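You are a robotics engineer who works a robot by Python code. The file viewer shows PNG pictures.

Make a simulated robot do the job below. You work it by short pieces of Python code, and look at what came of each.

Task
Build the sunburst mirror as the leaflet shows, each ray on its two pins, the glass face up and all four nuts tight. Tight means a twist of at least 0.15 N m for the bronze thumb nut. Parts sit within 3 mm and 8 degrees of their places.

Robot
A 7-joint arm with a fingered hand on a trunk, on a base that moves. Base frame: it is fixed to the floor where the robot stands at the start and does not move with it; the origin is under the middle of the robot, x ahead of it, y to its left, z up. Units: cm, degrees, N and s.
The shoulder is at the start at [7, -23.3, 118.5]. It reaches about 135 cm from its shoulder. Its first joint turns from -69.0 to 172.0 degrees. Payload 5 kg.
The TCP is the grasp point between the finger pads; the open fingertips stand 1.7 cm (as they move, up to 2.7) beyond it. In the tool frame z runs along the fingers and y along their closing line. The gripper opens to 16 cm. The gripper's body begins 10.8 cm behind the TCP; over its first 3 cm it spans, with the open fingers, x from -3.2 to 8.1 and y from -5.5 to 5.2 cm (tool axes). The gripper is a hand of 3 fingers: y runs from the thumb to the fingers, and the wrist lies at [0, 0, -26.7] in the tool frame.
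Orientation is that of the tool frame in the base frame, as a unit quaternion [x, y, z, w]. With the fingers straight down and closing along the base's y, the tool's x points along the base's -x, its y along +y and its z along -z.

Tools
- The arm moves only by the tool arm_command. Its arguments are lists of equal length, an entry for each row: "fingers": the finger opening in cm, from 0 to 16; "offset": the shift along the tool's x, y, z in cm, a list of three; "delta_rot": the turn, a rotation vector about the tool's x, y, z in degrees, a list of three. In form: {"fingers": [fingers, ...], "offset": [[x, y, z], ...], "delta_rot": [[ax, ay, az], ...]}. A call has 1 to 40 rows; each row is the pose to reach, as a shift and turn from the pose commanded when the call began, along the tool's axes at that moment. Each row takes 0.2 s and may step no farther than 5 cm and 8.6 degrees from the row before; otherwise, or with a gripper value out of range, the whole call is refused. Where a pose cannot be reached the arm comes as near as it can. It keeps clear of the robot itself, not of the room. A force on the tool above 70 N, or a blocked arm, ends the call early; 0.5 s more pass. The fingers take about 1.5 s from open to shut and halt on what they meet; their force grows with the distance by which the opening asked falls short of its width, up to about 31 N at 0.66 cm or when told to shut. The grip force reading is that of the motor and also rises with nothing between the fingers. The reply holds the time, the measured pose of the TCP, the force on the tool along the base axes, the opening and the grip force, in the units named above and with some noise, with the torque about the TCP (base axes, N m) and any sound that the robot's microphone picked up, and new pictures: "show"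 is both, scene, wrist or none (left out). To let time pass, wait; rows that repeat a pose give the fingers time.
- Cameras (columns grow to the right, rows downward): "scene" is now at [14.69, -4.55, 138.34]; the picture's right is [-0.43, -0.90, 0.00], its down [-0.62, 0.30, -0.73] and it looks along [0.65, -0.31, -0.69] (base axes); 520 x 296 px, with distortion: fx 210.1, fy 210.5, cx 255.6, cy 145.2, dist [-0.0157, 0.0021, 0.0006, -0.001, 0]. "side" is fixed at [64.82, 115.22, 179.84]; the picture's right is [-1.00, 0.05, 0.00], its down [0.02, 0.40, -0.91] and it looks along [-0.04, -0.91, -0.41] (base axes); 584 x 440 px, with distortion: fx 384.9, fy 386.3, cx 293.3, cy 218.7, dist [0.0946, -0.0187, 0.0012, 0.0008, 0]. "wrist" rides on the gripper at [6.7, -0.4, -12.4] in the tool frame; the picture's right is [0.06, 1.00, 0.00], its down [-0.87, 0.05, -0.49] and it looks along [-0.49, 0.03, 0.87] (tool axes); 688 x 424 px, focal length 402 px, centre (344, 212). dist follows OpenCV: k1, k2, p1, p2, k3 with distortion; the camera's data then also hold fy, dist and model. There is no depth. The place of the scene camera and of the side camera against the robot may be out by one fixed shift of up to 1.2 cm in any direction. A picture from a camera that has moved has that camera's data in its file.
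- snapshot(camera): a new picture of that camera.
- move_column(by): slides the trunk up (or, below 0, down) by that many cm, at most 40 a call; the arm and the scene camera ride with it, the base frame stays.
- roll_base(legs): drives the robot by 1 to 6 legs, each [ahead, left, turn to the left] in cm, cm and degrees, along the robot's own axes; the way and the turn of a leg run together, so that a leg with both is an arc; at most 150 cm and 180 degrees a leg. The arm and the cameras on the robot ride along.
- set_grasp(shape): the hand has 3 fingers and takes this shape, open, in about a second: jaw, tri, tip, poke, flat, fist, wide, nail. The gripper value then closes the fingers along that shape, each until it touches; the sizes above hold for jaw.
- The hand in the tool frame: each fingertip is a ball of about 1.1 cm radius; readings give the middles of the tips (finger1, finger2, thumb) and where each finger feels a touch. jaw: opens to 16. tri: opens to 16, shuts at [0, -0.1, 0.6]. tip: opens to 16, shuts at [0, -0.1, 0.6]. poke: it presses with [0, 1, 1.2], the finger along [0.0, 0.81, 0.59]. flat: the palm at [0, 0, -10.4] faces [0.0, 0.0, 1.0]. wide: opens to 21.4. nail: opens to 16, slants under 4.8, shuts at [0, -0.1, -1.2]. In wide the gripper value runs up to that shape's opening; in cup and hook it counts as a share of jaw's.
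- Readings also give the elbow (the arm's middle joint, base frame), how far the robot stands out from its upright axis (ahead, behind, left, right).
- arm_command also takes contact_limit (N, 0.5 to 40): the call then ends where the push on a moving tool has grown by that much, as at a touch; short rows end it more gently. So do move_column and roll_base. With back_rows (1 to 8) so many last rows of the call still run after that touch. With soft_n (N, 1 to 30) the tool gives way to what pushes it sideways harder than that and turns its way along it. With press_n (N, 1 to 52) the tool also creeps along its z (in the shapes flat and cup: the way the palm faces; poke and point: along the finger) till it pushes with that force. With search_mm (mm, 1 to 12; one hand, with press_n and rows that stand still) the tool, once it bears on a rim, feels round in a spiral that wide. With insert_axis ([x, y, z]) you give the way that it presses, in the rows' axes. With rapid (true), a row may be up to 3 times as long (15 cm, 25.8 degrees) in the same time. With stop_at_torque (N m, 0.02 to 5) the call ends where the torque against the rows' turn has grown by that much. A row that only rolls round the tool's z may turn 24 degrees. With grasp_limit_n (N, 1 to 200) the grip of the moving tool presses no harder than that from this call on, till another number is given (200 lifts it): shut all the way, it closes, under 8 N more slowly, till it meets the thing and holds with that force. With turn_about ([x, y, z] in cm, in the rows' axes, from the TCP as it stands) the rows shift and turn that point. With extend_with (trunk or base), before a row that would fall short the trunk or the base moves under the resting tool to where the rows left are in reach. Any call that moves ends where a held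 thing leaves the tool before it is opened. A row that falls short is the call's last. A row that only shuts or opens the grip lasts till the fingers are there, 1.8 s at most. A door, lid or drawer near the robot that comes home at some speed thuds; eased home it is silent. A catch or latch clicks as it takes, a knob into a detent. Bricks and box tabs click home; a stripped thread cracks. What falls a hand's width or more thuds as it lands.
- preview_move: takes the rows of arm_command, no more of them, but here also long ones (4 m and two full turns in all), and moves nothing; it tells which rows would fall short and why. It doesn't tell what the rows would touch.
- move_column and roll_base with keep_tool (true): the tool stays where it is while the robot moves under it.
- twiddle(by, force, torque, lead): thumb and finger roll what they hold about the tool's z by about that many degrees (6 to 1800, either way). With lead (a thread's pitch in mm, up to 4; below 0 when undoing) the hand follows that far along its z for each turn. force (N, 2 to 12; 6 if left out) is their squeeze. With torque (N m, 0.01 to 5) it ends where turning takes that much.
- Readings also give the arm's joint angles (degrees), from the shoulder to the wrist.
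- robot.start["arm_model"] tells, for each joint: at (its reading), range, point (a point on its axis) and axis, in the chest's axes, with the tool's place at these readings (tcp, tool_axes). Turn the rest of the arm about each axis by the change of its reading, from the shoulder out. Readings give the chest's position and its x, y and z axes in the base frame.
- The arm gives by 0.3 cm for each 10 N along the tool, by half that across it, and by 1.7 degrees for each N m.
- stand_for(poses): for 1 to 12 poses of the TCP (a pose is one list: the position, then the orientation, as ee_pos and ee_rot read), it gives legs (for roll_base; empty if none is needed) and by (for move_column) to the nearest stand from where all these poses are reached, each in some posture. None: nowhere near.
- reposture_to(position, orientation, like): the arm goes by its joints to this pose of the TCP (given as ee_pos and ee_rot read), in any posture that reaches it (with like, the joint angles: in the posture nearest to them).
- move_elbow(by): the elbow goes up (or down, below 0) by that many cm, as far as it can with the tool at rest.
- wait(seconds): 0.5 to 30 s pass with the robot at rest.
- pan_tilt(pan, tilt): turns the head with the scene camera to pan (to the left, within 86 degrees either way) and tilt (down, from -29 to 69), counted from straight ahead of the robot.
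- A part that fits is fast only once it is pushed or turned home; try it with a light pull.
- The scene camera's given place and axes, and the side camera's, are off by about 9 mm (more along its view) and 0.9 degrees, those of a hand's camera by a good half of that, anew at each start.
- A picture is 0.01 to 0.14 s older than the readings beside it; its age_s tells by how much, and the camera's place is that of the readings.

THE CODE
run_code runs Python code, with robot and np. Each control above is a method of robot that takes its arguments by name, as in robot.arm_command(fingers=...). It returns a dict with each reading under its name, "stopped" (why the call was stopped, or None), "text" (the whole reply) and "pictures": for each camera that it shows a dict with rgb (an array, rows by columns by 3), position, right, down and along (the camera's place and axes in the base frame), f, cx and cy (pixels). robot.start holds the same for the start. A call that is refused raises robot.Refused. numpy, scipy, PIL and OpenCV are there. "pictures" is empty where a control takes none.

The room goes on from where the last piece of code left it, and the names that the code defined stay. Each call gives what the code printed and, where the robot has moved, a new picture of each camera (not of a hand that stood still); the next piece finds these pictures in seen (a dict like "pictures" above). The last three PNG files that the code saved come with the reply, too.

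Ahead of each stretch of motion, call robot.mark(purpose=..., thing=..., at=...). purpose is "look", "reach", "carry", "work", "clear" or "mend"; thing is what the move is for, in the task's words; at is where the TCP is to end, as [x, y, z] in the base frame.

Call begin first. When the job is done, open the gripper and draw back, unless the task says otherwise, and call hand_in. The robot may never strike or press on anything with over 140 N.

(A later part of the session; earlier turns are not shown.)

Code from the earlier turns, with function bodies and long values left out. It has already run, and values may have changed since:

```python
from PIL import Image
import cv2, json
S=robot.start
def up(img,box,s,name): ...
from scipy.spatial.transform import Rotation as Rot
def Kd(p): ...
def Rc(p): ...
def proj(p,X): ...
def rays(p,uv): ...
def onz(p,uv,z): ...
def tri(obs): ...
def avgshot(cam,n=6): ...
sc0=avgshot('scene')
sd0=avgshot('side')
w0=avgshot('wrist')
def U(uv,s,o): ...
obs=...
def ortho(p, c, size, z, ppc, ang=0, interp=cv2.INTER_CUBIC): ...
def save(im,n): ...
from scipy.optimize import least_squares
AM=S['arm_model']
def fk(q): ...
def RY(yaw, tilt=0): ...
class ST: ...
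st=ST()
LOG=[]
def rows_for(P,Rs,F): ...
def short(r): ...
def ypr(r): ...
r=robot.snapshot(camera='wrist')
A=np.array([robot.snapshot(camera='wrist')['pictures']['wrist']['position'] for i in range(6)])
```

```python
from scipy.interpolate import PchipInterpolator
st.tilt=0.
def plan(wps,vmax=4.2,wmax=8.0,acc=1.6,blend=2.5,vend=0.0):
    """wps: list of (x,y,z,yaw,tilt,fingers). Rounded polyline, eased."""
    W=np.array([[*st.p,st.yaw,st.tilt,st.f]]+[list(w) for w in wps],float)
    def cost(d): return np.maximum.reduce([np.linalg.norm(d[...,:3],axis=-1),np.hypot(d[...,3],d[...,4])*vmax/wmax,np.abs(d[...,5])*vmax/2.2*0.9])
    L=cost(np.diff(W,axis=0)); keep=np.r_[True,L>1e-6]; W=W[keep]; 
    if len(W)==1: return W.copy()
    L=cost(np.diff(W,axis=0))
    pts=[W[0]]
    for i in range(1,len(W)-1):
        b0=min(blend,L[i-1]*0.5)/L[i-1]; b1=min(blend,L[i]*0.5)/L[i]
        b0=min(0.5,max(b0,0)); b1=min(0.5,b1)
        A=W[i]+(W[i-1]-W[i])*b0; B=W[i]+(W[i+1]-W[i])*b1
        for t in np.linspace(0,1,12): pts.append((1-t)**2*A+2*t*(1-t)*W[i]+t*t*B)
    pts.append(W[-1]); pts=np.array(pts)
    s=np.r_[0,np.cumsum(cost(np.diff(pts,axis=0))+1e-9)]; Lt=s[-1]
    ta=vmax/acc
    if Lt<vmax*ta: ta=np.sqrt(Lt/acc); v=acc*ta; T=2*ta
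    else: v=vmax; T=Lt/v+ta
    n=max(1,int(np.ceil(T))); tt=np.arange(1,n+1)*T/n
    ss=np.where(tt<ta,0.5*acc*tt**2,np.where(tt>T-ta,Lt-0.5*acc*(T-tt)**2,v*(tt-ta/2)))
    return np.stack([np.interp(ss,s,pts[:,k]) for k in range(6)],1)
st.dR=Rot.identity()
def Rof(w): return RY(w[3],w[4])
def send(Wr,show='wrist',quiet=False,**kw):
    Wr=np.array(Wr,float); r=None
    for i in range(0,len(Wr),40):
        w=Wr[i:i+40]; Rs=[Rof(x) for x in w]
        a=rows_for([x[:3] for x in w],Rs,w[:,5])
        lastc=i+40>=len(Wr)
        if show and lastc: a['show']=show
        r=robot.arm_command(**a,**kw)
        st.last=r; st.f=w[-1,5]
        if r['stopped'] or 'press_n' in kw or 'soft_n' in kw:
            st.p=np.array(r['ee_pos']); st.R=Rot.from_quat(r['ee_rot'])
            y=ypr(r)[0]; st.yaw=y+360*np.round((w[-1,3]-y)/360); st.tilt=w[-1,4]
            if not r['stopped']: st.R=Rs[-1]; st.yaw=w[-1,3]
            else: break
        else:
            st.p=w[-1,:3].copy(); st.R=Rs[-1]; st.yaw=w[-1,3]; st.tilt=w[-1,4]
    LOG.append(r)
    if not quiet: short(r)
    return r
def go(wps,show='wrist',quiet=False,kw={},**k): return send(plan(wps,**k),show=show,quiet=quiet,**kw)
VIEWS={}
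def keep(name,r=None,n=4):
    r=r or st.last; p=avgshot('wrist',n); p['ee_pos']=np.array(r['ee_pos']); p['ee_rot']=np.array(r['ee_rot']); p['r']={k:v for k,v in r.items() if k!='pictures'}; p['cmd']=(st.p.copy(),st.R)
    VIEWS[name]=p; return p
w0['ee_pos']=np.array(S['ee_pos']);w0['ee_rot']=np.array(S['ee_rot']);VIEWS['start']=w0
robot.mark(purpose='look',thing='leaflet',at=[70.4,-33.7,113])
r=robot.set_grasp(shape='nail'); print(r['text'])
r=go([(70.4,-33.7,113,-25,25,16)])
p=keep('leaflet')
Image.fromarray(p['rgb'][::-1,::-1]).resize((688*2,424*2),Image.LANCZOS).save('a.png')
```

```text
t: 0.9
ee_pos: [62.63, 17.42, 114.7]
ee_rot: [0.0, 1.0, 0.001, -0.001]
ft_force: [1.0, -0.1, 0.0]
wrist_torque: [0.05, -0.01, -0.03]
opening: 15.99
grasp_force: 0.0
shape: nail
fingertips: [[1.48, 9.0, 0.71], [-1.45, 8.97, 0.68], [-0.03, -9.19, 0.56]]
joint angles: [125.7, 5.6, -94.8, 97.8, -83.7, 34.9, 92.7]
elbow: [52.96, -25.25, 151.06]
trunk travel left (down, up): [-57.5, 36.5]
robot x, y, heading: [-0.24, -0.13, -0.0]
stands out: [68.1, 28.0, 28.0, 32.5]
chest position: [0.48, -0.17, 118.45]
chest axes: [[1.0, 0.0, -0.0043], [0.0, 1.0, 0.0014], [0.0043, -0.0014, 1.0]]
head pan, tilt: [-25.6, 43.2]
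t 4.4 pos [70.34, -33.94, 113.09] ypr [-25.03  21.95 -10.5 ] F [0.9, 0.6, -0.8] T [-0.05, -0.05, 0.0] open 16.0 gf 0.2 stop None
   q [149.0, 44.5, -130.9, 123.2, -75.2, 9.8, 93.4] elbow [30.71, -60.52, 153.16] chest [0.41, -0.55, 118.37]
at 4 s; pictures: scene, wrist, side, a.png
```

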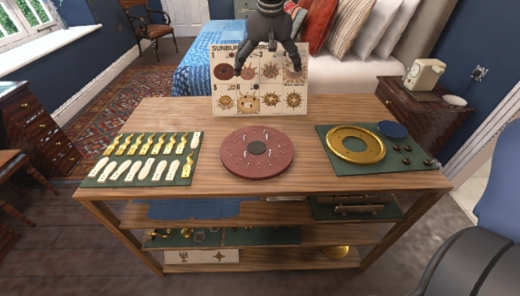

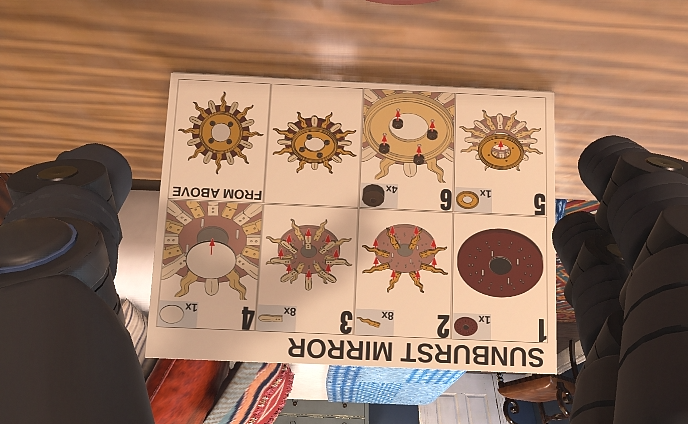

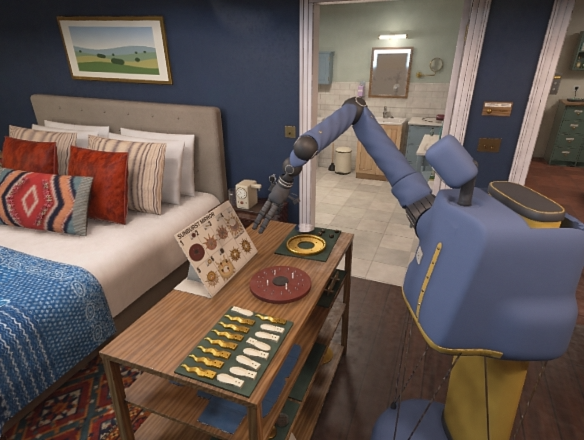

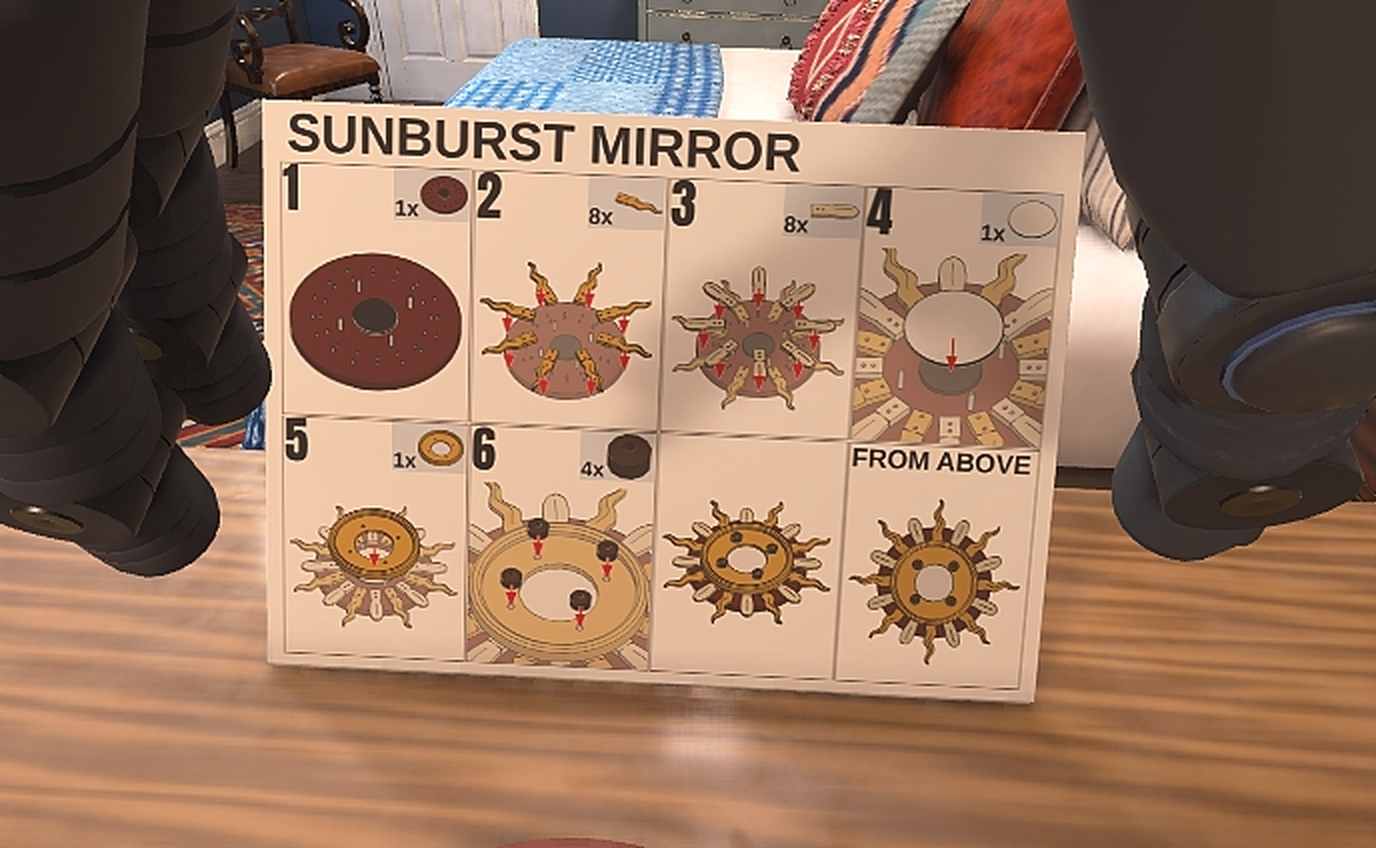

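```python
sc1=avgshot('scene');sd1=avgshot('side')
im=p['rgb'][::-1,::-1]
up(im,(135,78,345,215),7,'a.png')
up(im,(325,88,540,350),5,'b.png')
a=up(sc1['rgb'],(310,110,455,185),8,'x.png');b=up(sd1['rgb'],(268,215,360,268),12,'x.png')
c=Image.new('RGB',(1160,1240));c.paste(a,(0,0));c.paste(b,(0,602));c.save('c.png')
import os;os.remove('x.png')
```

```text
at 4 s; pictures: a.png, b.png, c.png
```

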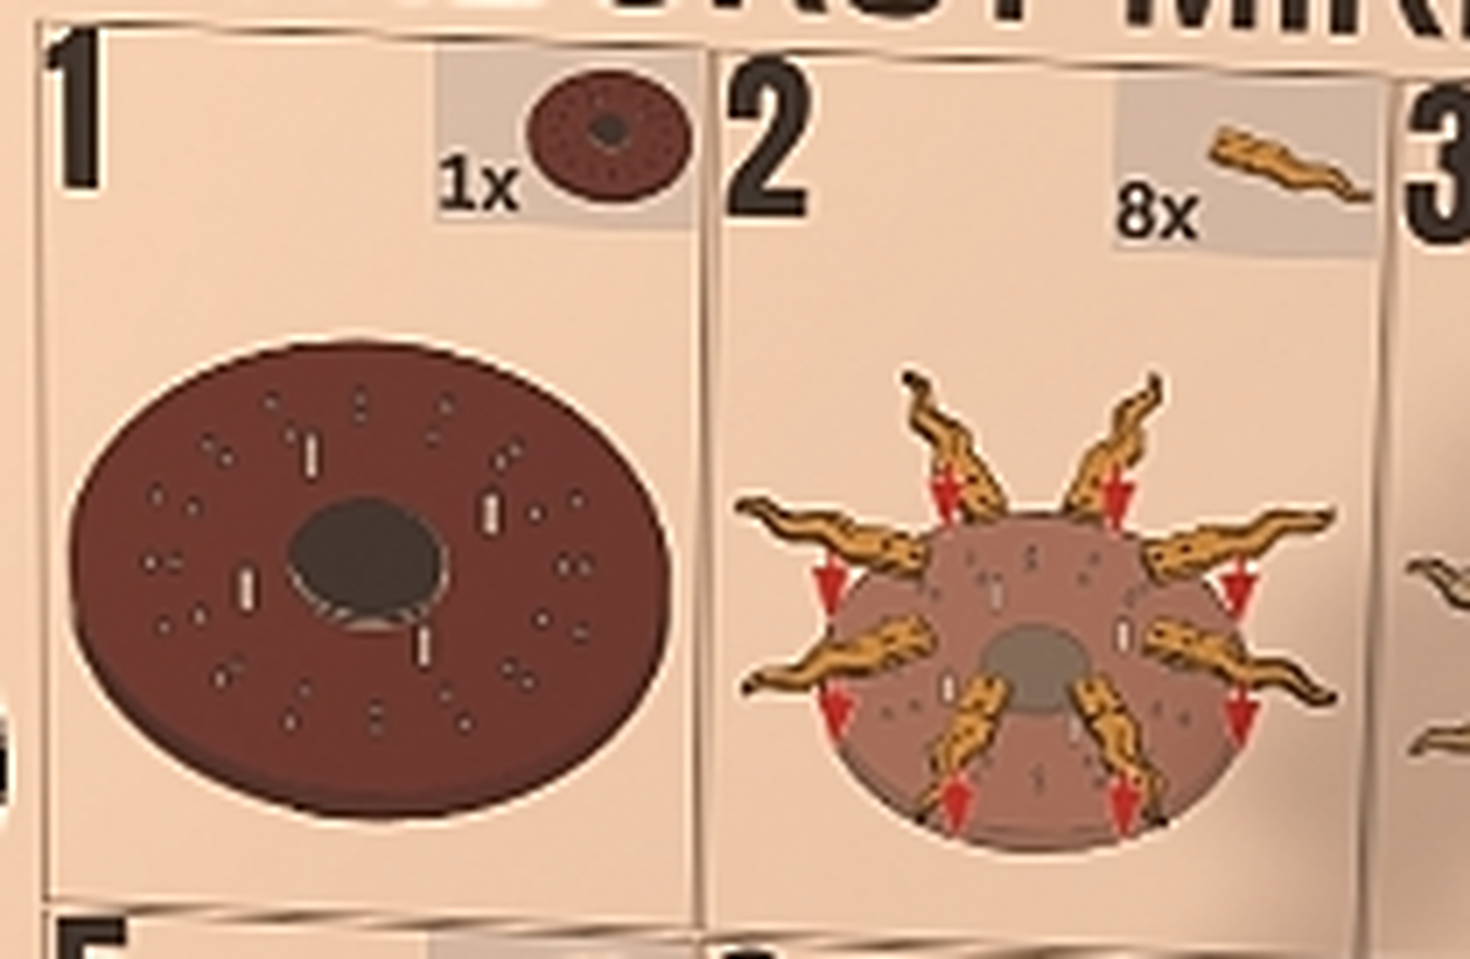

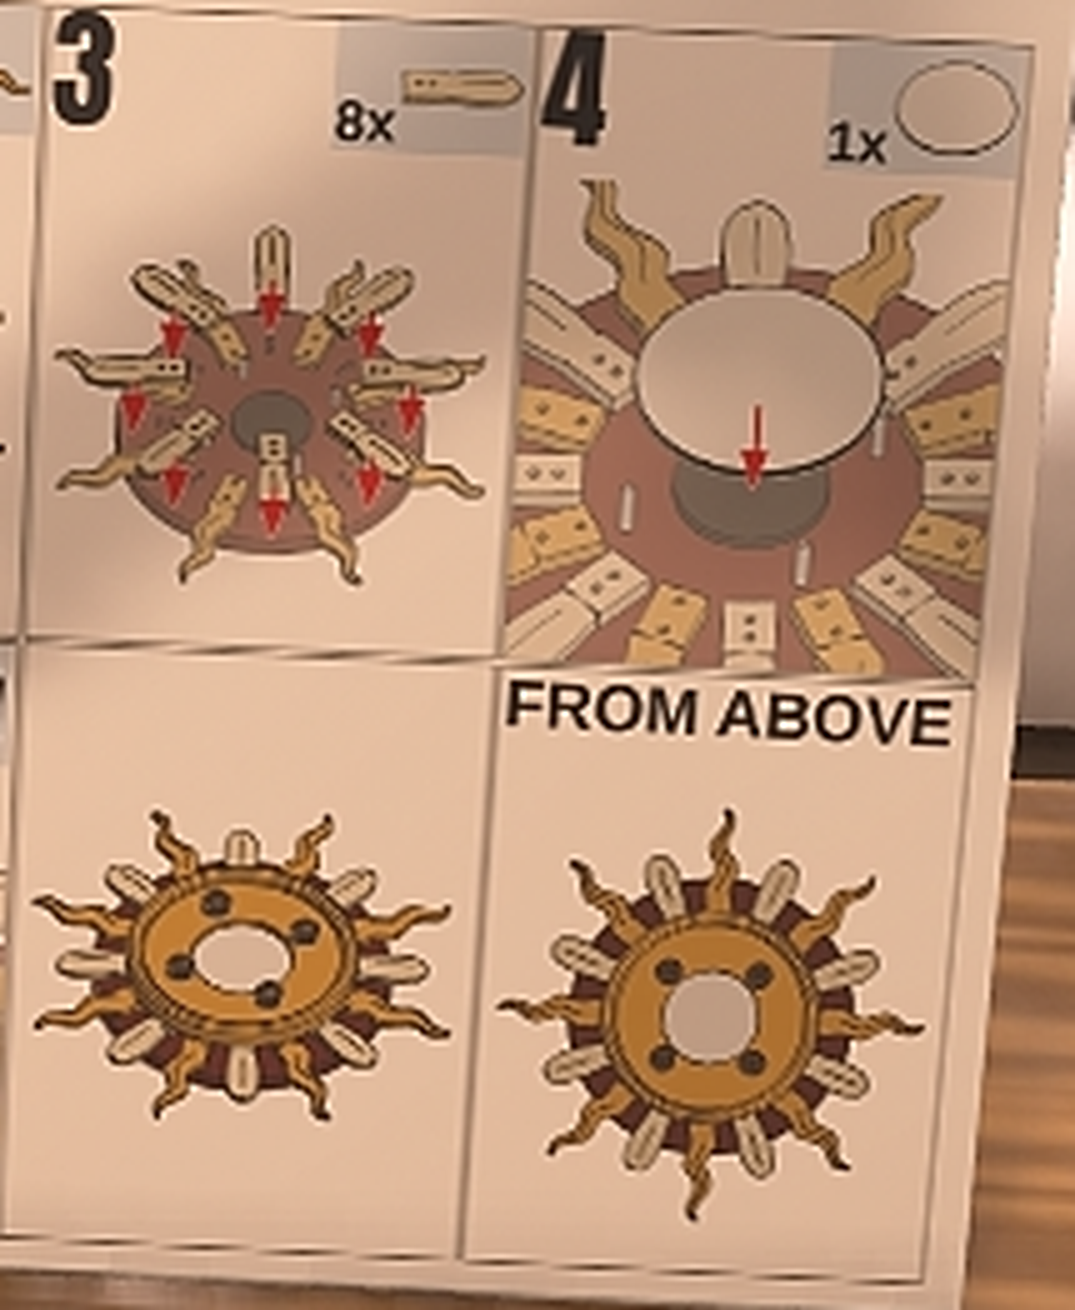

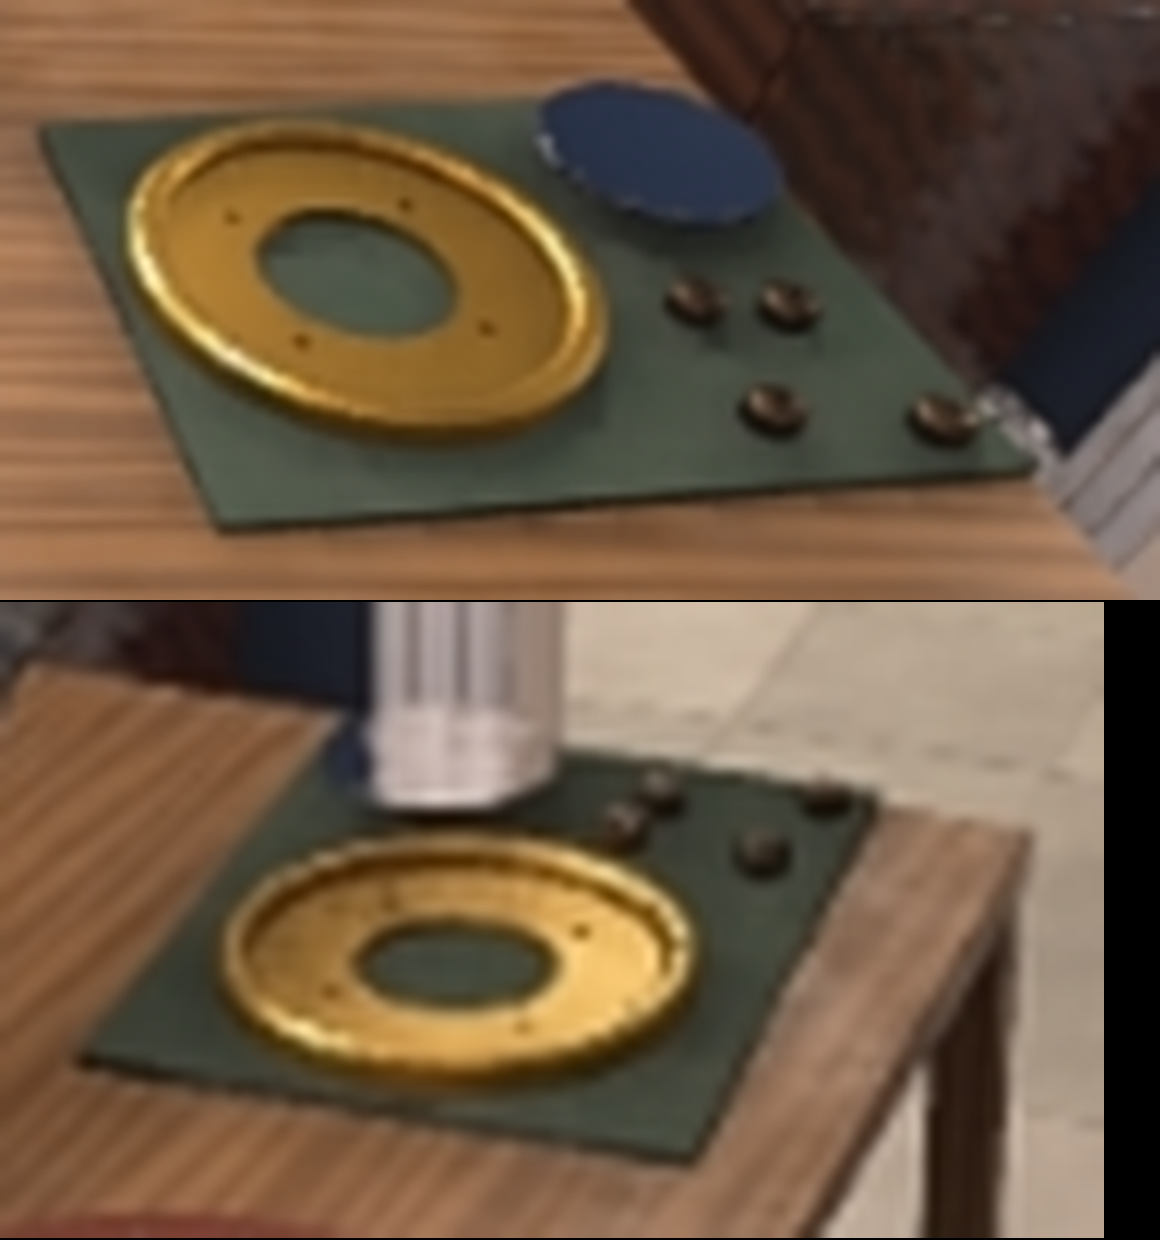

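```python
robot.mark(purpose='look',thing='pins of the base',at=[57.5,-26,98])
r=go([(57.5,-26,98,-25,0,16)])
p=keep('base0')
up(p['rgb'],(0,0,688,424),2,'a.png')
save(ortho(p,(63.4,-28.7),(30,30),86,40,-25),'b.png')
```

```text
t 7.1 pos [57.37, -25.68, 98.21] ypr [-25.07   0.11  -0.02] F [-0.1, 0.3, -0.1] T [0.02, -0.01, -0.04] open 16.0 gf 0.0 stop None
   q [137.9, 45.3, -129.3, 131.6, -67.3, 21.9, 104.3] elbow [36.65, -61.64, 147.7] chest [0.42, -0.54, 118.48]
at 7 s; pictures: scene, wrist, side, a.png, b.png
```

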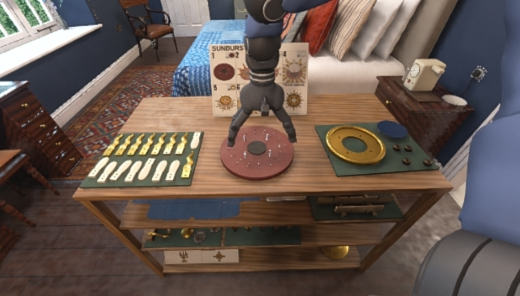

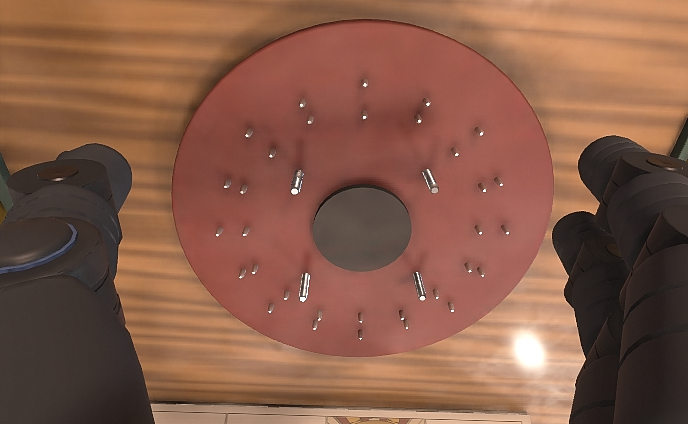

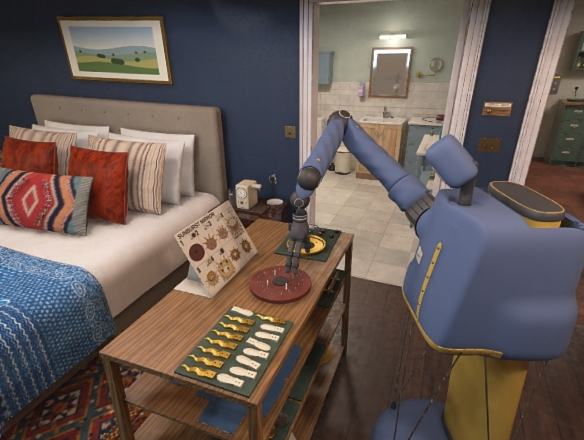

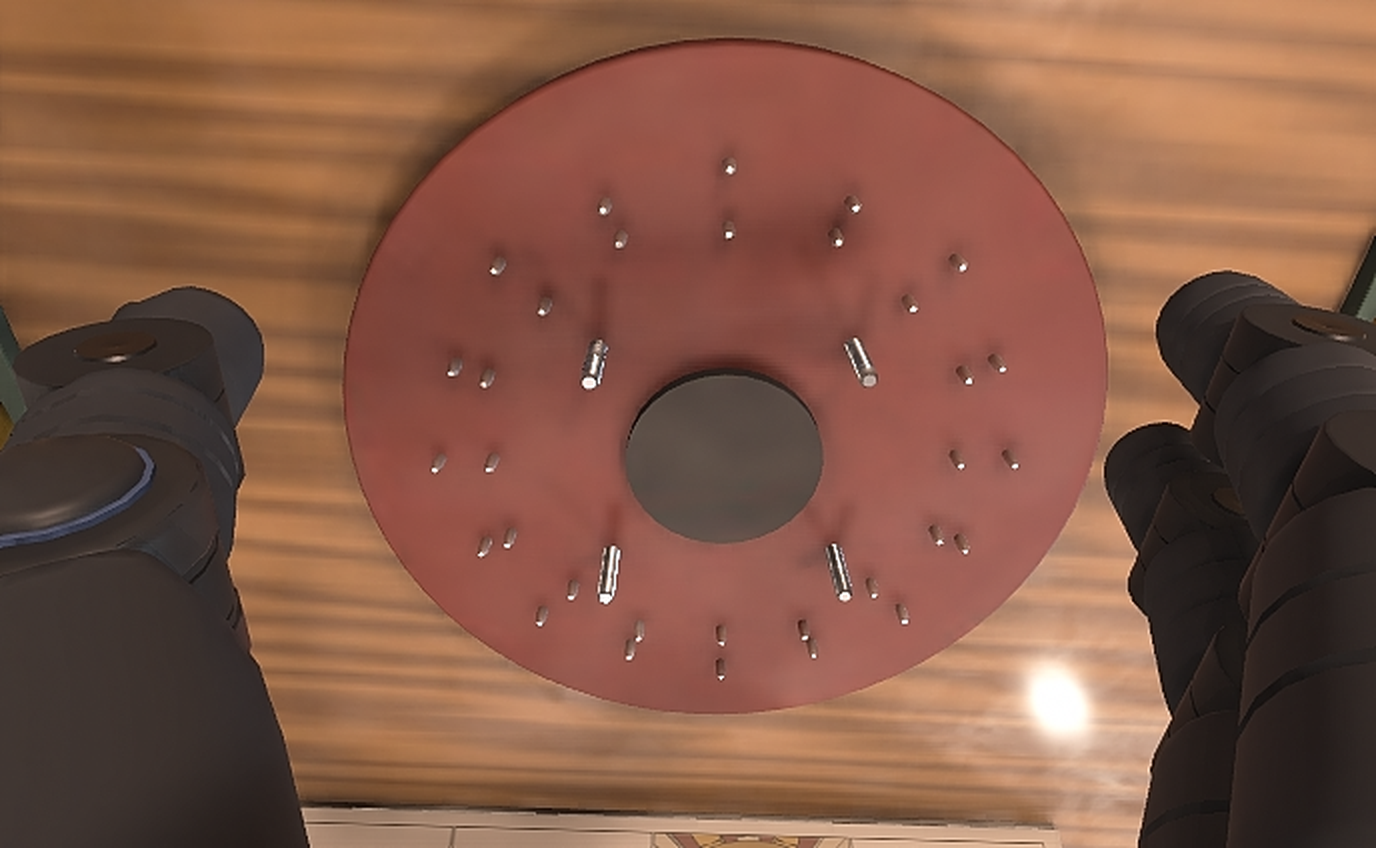

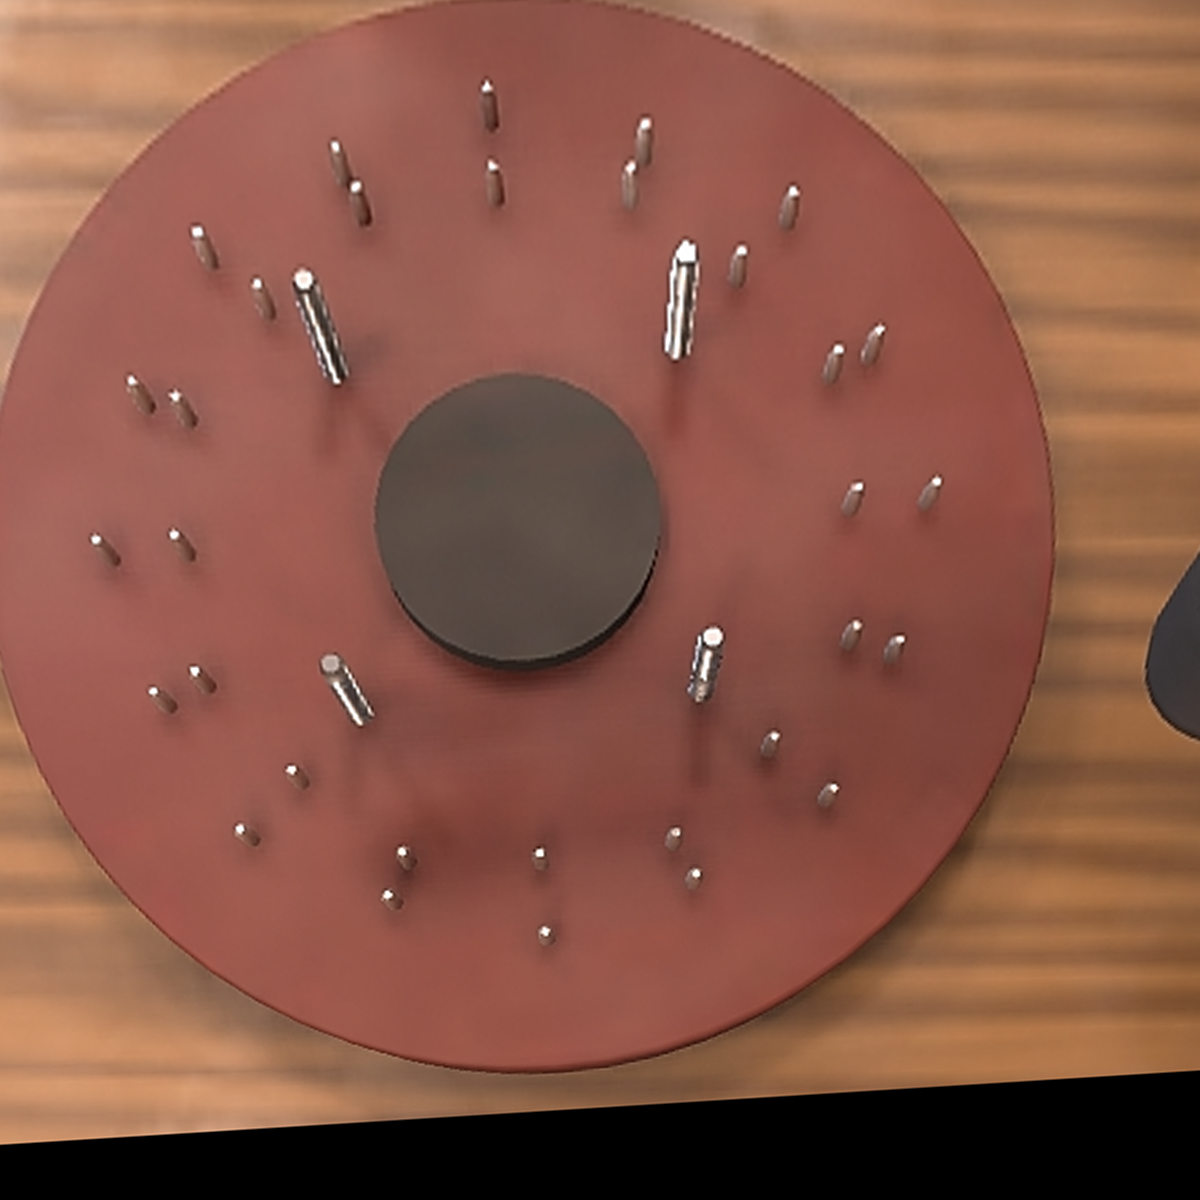

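```python
print(st.last['pictures']['wrist']['position'],p['position'],seen['wrist']['position'])
def camT(p):
    R=Rot.from_quat(p['ee_rot']); return R.inv().apply(p['position']-p['ee_pos']), (R.inv().as_matrix()@Rc(p).T)
for k,v in VIEWS.items(): print(k,camT(v))
# pin tops picked in the ortho picture, index k counter-clockwise from "far" (k=0), (inner, outer)
tops={0:[(494,165),(487,86)],1:[(357,186),(336,146)],2:[(257,284),(197,231)],3:[(176,396),(132,380)],4:[(174,535),(96,541)],5:[(195,671),(155,693)],6:[(293,771),(241,830)],7:[(403,853),(389,896)],
8:[(540,855),(546,934)],9:[(675,833),(696,874)],10:[(774,737),(833,789)],11:[(856,627),(900,640)],12:[(858,487),(937,482)],13:[(838,349),(880,330)],14:[(741,250),(794,191)],15:[(631,168),(645,122)]}
studs={2:(303,278),6:(330,663),10:(713,636),14:(687,250)}
def o2w(ij,c,size,z,ppc,ang):
    a=np.radians(ang); u=np.array([np.cos(a),np.sin(a),0]); r=np.array([np.sin(a),-np.cos(a),0])
    return np.array([c[0],c[1],z])+(ij[0]/ppc-size[0]/2)*r+(size[1]/2-ij[1]/ppc)*u
def bright(img,uv,rad=2.2):
    g=img.astype(float).min(2); uv=np.array(uv,float)
    for it in range(3):
        x0,y0=int(round(uv[0])),int(round(uv[1])); yy,xx=np.mgrid[y0-4:y0+5,x0-4:x0+5]
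        if yy.min()<0 or xx.min()<0 or yy.max()>=g.shape[0] or xx.max()>=g.shape[1]: return uv,0
        w=g[yy,xx]; m=np.hypot(xx-uv[0],yy-uv[1])<=rad; mx=w[m].max(); bg=np.median(w)
        ww=np.clip(w-(bg+0.5*(mx-bg)),0,None)*m
        if ww.sum()==0: return uv,0
        uv=np.array([(ww*xx).sum(),(ww*yy).sum()])/ww.sum()
    return uv,mx-bg
pb=VIEWS['base0']; OB={}
for k,v in tops.items():
    for j in (0,1):
        uv=proj(pb,o2w(v[j],(63.4,-28.7),(30,30),86,40,-25))[0]; OB[(k,j)]=bright(pb['rgb'],uv)[0]
SB={k:proj(pb,o2w(v,(63.4,-28.7),(30,30),86,40,-25))[0] for k,v in studs.items()}
def camadj(p,d):
    q=dict(p); dR=Rot.from_rotvec(np.radians(d[:3])).as_matrix(); M=dR@Rc(p)
    q['right'],q['down'],q['along']=M; q['position']=p['position']+(np.array(d[3:6])@Rc(p) if len(d)>3 else 0); return q
def res(x):
    cx,cy,a0,g0,g1,w0_,w1=x[:7]; q=camadj(pb,[x[7],x[8],x[9]])
    e=[]
    for (k,j),uv in OB.items():
        rr=[[g0,g1],[w0_,w1]][k%2][j]; a=np.radians(a0+22.5*k)
        e+=list(proj(q,[cx+rr*np.cos(a),cy+rr*np.sin(a),87.0])[0]-uv)
    return np.r_[e,x[7:]*0.1]
f=least_squares(res,[63,-27,-21,8,10,8.4,9.6,0,0,0]); print(f.x,np.std(f.fun)); print(np.round(f.fun[:64].reshape(-1,4),2))
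```

```text
[ 51.22 -23.25 110.6 ] [ 51.22 -23.25 110.6 ] [ 51.22 -23.25 110.6 ]
start (array([  6.655,  -0.39 , -12.527]), array([[ 0.064, -0.868, -0.492],
       [ 0.998,  0.055,  0.032],
       [-0.001, -0.493,  0.87 ]]))
leaflet (array([  6.63 ,  -0.39 , -12.519]), array([[ 0.062, -0.87 , -0.489],
       [ 0.998,  0.053,  0.033],
       [-0.002, -0.49 ,  0.871]]))
base0 (array([  6.576,  -0.399, -12.403]), array([[ 0.063, -0.87 , -0.489],
       [ 0.998,  0.054,  0.032],
       [-0.001, -0.49 ,  0.872]]))
[ 65.553 -27.508 -21.051   8.2    10.08    8.592   9.684  -0.294   0.013  -0.002] 0.09928191898103021
[[-0.18 -0.06 -0.16 -0.11]
 [ 0.03 -0.08  0.07  0.12]
 [ 0.19 -0.13  0.04 -0.08]
 [-0.13  0.25 -0.04 -0.06]
 [-0.08  0.23  0.05  0.05]
 [ 0.06 -0.06 -0.13 -0.08]
 [ 0.12 -0.07  0.01  0.06]
 [-0.02  0.02 -0.01 -0.14]
 [-0.03 -0.03 -0.03 -0.01]
 [ 0.11  0.04 -0.06 -0.03]
 [-0.08  0.09  0.05 -0.12]
 [-0.22  0.11  0.07 -0.14]
 [ 0.16  0.02  0.07  0.05]
 [ 0.04 -0.06  0.17  0.15]
 [-0.01  0.08 -0.11  0.07]
 [ 0.1   0.02 -0.07 -0.07]]
at 7 s; pictures: none, as the robot has not moved
```

```python
BASEFIT=f.x.copy()
holes_o={'G0':[(1046,741),(1044,686)],'G1':[(903,428),(902,373)],'G2':[(776,430),(775,375)],'G3':[(650,431),(649,377)],'G4':[(522,433),(521,378)],'G5':[(395,435),(394,380)],'G6':[(269,436),(268,380)],'G7':[(140,438),(139,384)],
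'W1':[(908,760),(908,729)],'W2':[(781,762),(781,731)],'W3':[(649,548),(646,579)],'W4':[(528,766),(527,735)],'W5':[(381,748),(387,717)],'W6':[(274,770),(273,738)],'W7':[(150,708),(152,677)]}
def dark(img,uv,rad=3.2):
    g=img.astype(float)[...,:2].mean(2); uv=np.array(uv,float); n=int(rad+3)
    for it in range(4):
        x0,y0=int(round(uv[0])),int(round(uv[1])); yy,xx=np.mgrid[y0-n:y0+n+1,x0-n:x0+n+1]
        if yy.min()<0 or xx.min()<0 or yy.max()>=g.shape[0] or xx.max()>=g.shape[1]: return uv,0
        w=g[yy,xx]; d=np.hypot(xx-uv[0],yy-uv[1]); m=d<=rad; bg=np.median(w[(d>rad)&(d<rad+2)]); mn=np.percentile(w[m],10)
        ww=np.clip((bg-w)/(bg-mn+1e-6)*2.5-0.6,0,1)*m
        if ww.sum()==0: return uv,0
        uv=np.array([(ww*xx).sum(),(ww*yy).sum()])/ww.sum()
    return uv,bg-mn
H0={}
for n,v in holes_o.items():
    H0[n]=[dark(w0['rgb'],proj(w0,o2w(h,(80,8),(44,34),84.6,28,-25))[0])[0] for h in v]
    X=onz(w0,H0[n],85.2); d=X[1]-X[0]; print(n,X[0],X[1],np.linalg.norm(d).round(3),np.degrees(np.arctan2(d[1],d[0])).round(1))
```

```text
G0 [64.832 -1.654 85.2  ] [66.615 -2.382 85.2  ] 1.926 -22.2
G1 [76.916 -1.748 85.2  ] [78.683 -2.532 85.2  ] 1.934 -23.9
G2 [78.738  2.338 85.2  ] [80.526  1.557 85.2  ] 1.951 -23.6
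G3 [80.588  6.416 85.2  ] [82.34   5.598 85.2  ] 1.934 -25.0
G4 [82.41  10.486 85.2  ] [84.186  9.698 85.2  ] 1.943 -24.0
G5 [84.249 14.57  85.2  ] [86.022 13.806 85.2  ] 1.931 -23.3
G6 [86.141 18.584 85.2  ] [87.909 17.81  85.2  ] 1.93 -23.6
G7 [87.948 22.743 85.2  ] [89.675 21.978 85.2  ] 1.888 -23.9
W1 [66.248  3.04  85.2  ] [67.266  2.576 85.2  ] 1.119 -24.5
W2 [68.06   7.111 85.2  ] [69.076  6.657 85.2  ] 1.112 -24.1
W3 [76.895  8.149 85.2  ] [75.934  8.719 85.2  ] 1.117 149.4
W4 [71.7   15.266 85.2  ] [72.748 14.795 85.2  ] 1.149 -24.2
W5 [74.471 19.685 85.2  ] [75.374 19.018 85.2  ] 1.122 -36.5
W6 [75.364 23.406 85.2  ] [76.403 22.984 85.2  ] 1.121 -22.1
W7 [79.188 26.467 85.2  ] [80.15  25.936 85.2  ] 1.099 -28.9
at 7 s; pictures: none, as the robot has not moved
```

```python
robot.mark(purpose='reach',thing='gold ray 1',at=[66.4,-2.3,85.5])
r=go([(65,-6,96,-23,0,5.5),(66.4,-2.3,92,-22.5,0,3.7)])
print(r['text'])
p=keep('g0_a')
up(p['rgb'],(0,0,688,424),2,'a.png')
sc=avgshot('scene');up(sc['rgb'],(140,90,240,200),9,'b.png')
sd=avgshot('side');up(sd['rgb'],(230,260,320,350),10,'c.png')
```

```text
t 9.6 pos [66.32, -1.9, 92.01] ypr [-22.37   0.02   0.11] F [0.3, -0.7, 0.6] T [-0.02, 0.03, 0.01] open 4.56 gf 0.1 stop None
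   q [123.3, 19.4, -121.2, 115.2, -59.8, 20.3, 115.0] elbow [53.25, -38.9, 146.42] chest [0.43, -0.37, 118.54]
t: 9.6
ee_pos: [66.32, -1.9, 92.01]
ee_rot: [0.194, 0.981, 0.001, 0.0]
ft_force: [0.3, -0.7, 0.6]
wrist_torque: [-0.02, 0.03, 0.01]
opening: 4.56
grasp_force: 0.1
shape: nail
fingertips: [[1.57, 2.92, -1.27], [-1.48, 2.93, -1.17], [0.05, -3.22, -1.39]]
joint angles: [123.3, 19.4, -121.2, 115.2, -59.8, 20.3, 115.0]
elbow: [53.25, -38.9, 146.42]
joints allow a turn about the tool's z of: [60.0, -290.0]
trunk travel left (down, up): [-57.5, 36.5]
robot x, y, heading: [-0.24, -0.13, -0.0]
stands out: [72.4, 28.0, 28.0, 48.2]
chest position: [0.43, -0.37, 118.54]
chest axes: [[1.0, 0.0002, -0.0043], [-0.0002, 1.0, 0.0026], [0.0043, -0.0026, 1.0]]
head pan, tilt: [-25.7, 43.2]
at 10 s; pictures: scene, wrist, side, a.png, b.png, c.png
```

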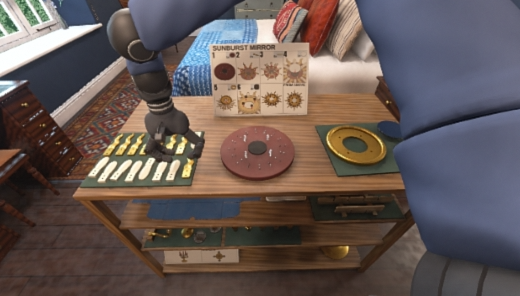

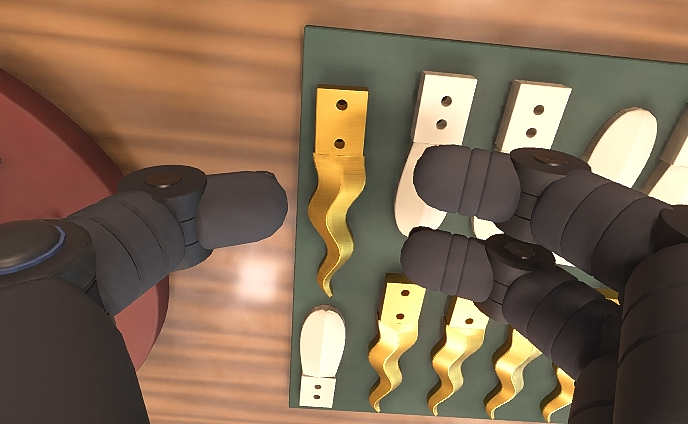

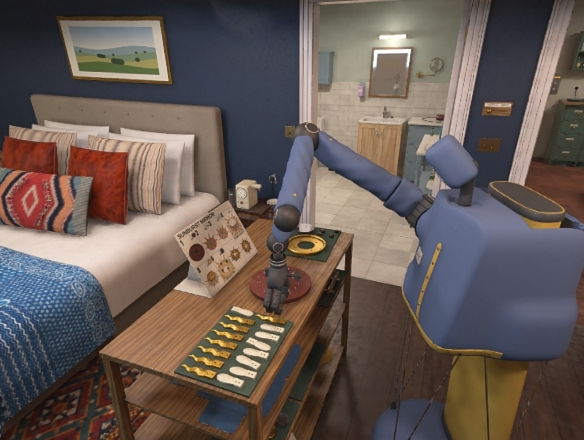

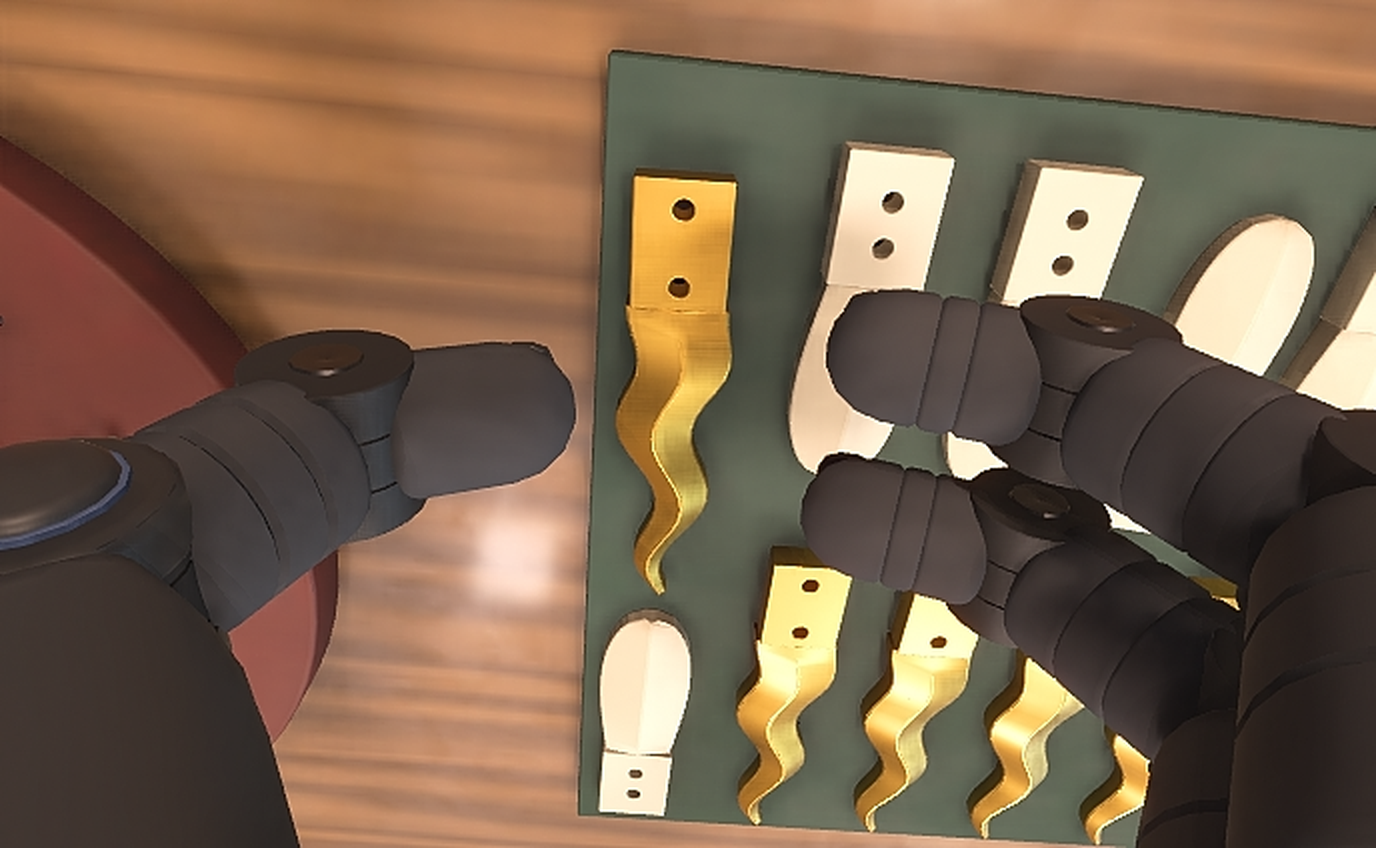

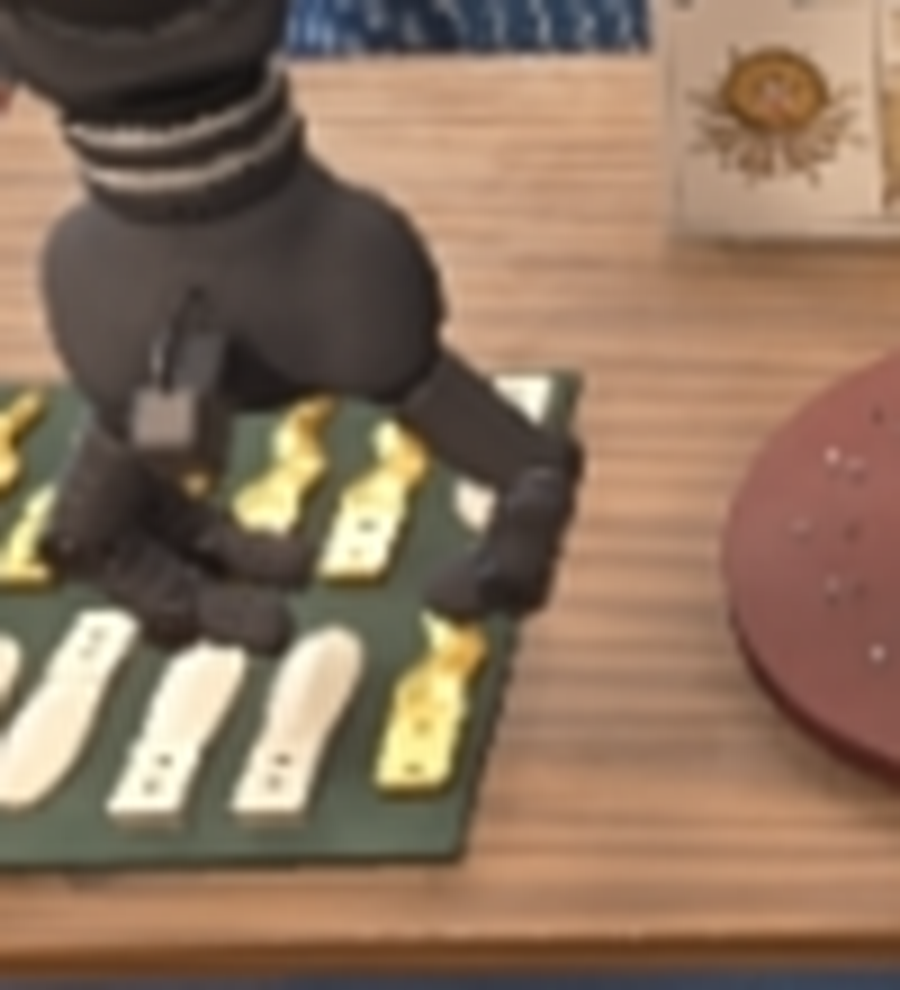

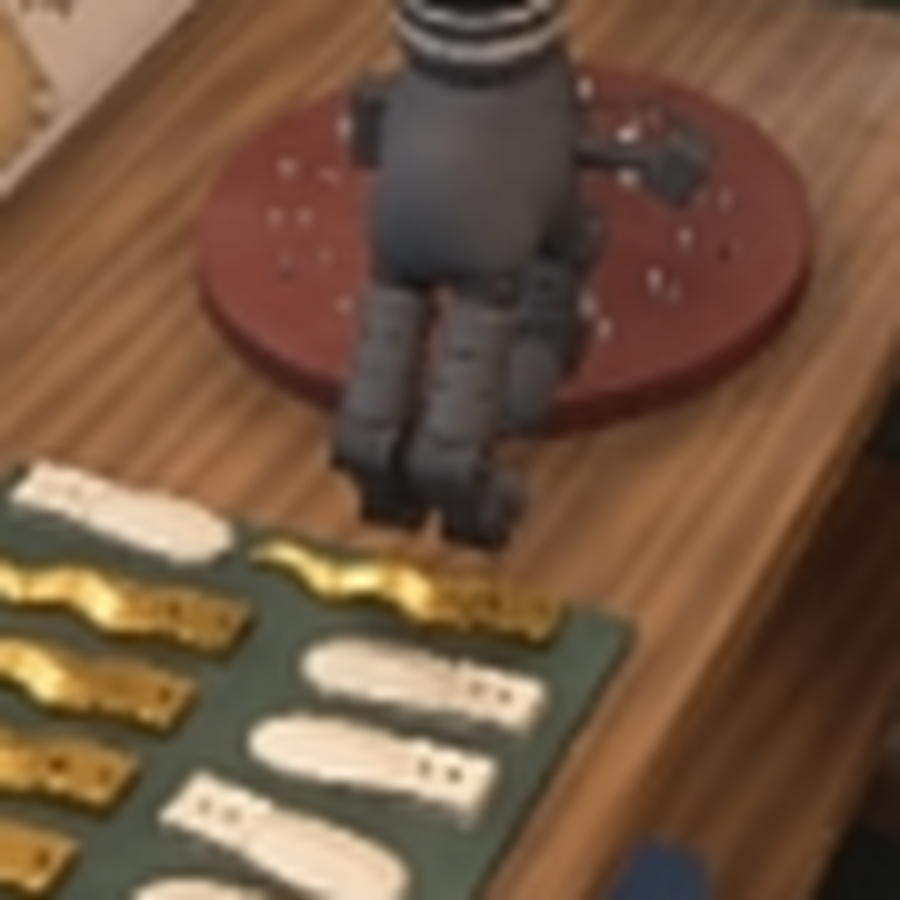

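```python
print(st.last['pictures']['wrist']['position'],p['position'],seen['wrist']['position'],camT(p)[0])
pa=VIEWS['g0_a']
H1={'G0':[(683,209),(679,287)],'W1':[(892,201),(882,248)],'W2':[(1077,219),(1062,265)],'G1':[(810,585),(800,632)]}
for n,v in H1.items():
    for j in (0,1):
        uv=dark(pa['rgb'],U(v[j],2,(0,0)),rad=7 if n!='G1' else 5.5)[0]
        X,e=tri([(w0,H0[n][j]),(pa,uv)]); print(n,j,uv,X,np.round(e,2).tolist())
print('matNR',tri([(w0,U((292,65),2,(0,0))),(pa,U((610,51),2,(0,0)))]))
g=np.clip((pa['rgb']/255.)**0.55*255,0,255).astype(np.uint8)
up(g,(180,130,540,310),4,'a.png')
up(pa['rgb'],(295,60,595,310),4,'b.png')
```

```text
[ 60.08   0.15 104.58] [ 60.12   0.15 104.55] [ 60.12   0.15 104.55] [  6.518  -0.44  -12.538]
G0 0 [341.444 104.551] [64.758 -1.535 85.459] [[0.04, -0.18], [0.12, 0.4]]
G0 1 [339.133 143.509] [66.552 -2.277 85.421] [[0.05, -0.05], [0.04, 0.14]]
W1 0 [445.997 100.77 ] [66.134  3.176 85.595] [[0.06, -0.15], [0.08, 0.38]]
W1 1 [440.984 123.917] [67.144  2.72  85.604] [[0.07, -0.12], [0.06, 0.29]]
W2 0 [538.331 109.547] [67.922  7.219 85.645] [[0.06, -0.08], [0.05, 0.23]]
W2 1 [530.87  132.266] [68.933  6.768 85.645] [[0.05, -0.02], [0.05, 0.08]]
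G1 0 [404.734 292.579] [76.699 -1.556 85.676] [[-0.11, 0.16], [0.19, -0.35]]
G1 1 [399.643 315.942] [78.45  -2.337 85.674] [[-0.14, 0.16], [0.23, -0.38]]
matNR (array([61.092, -2.037, 84.374]), [array([-0.222, -0.692]), array([0.811, 1.307])])
at 10 s; pictures: a.png, b.png
```

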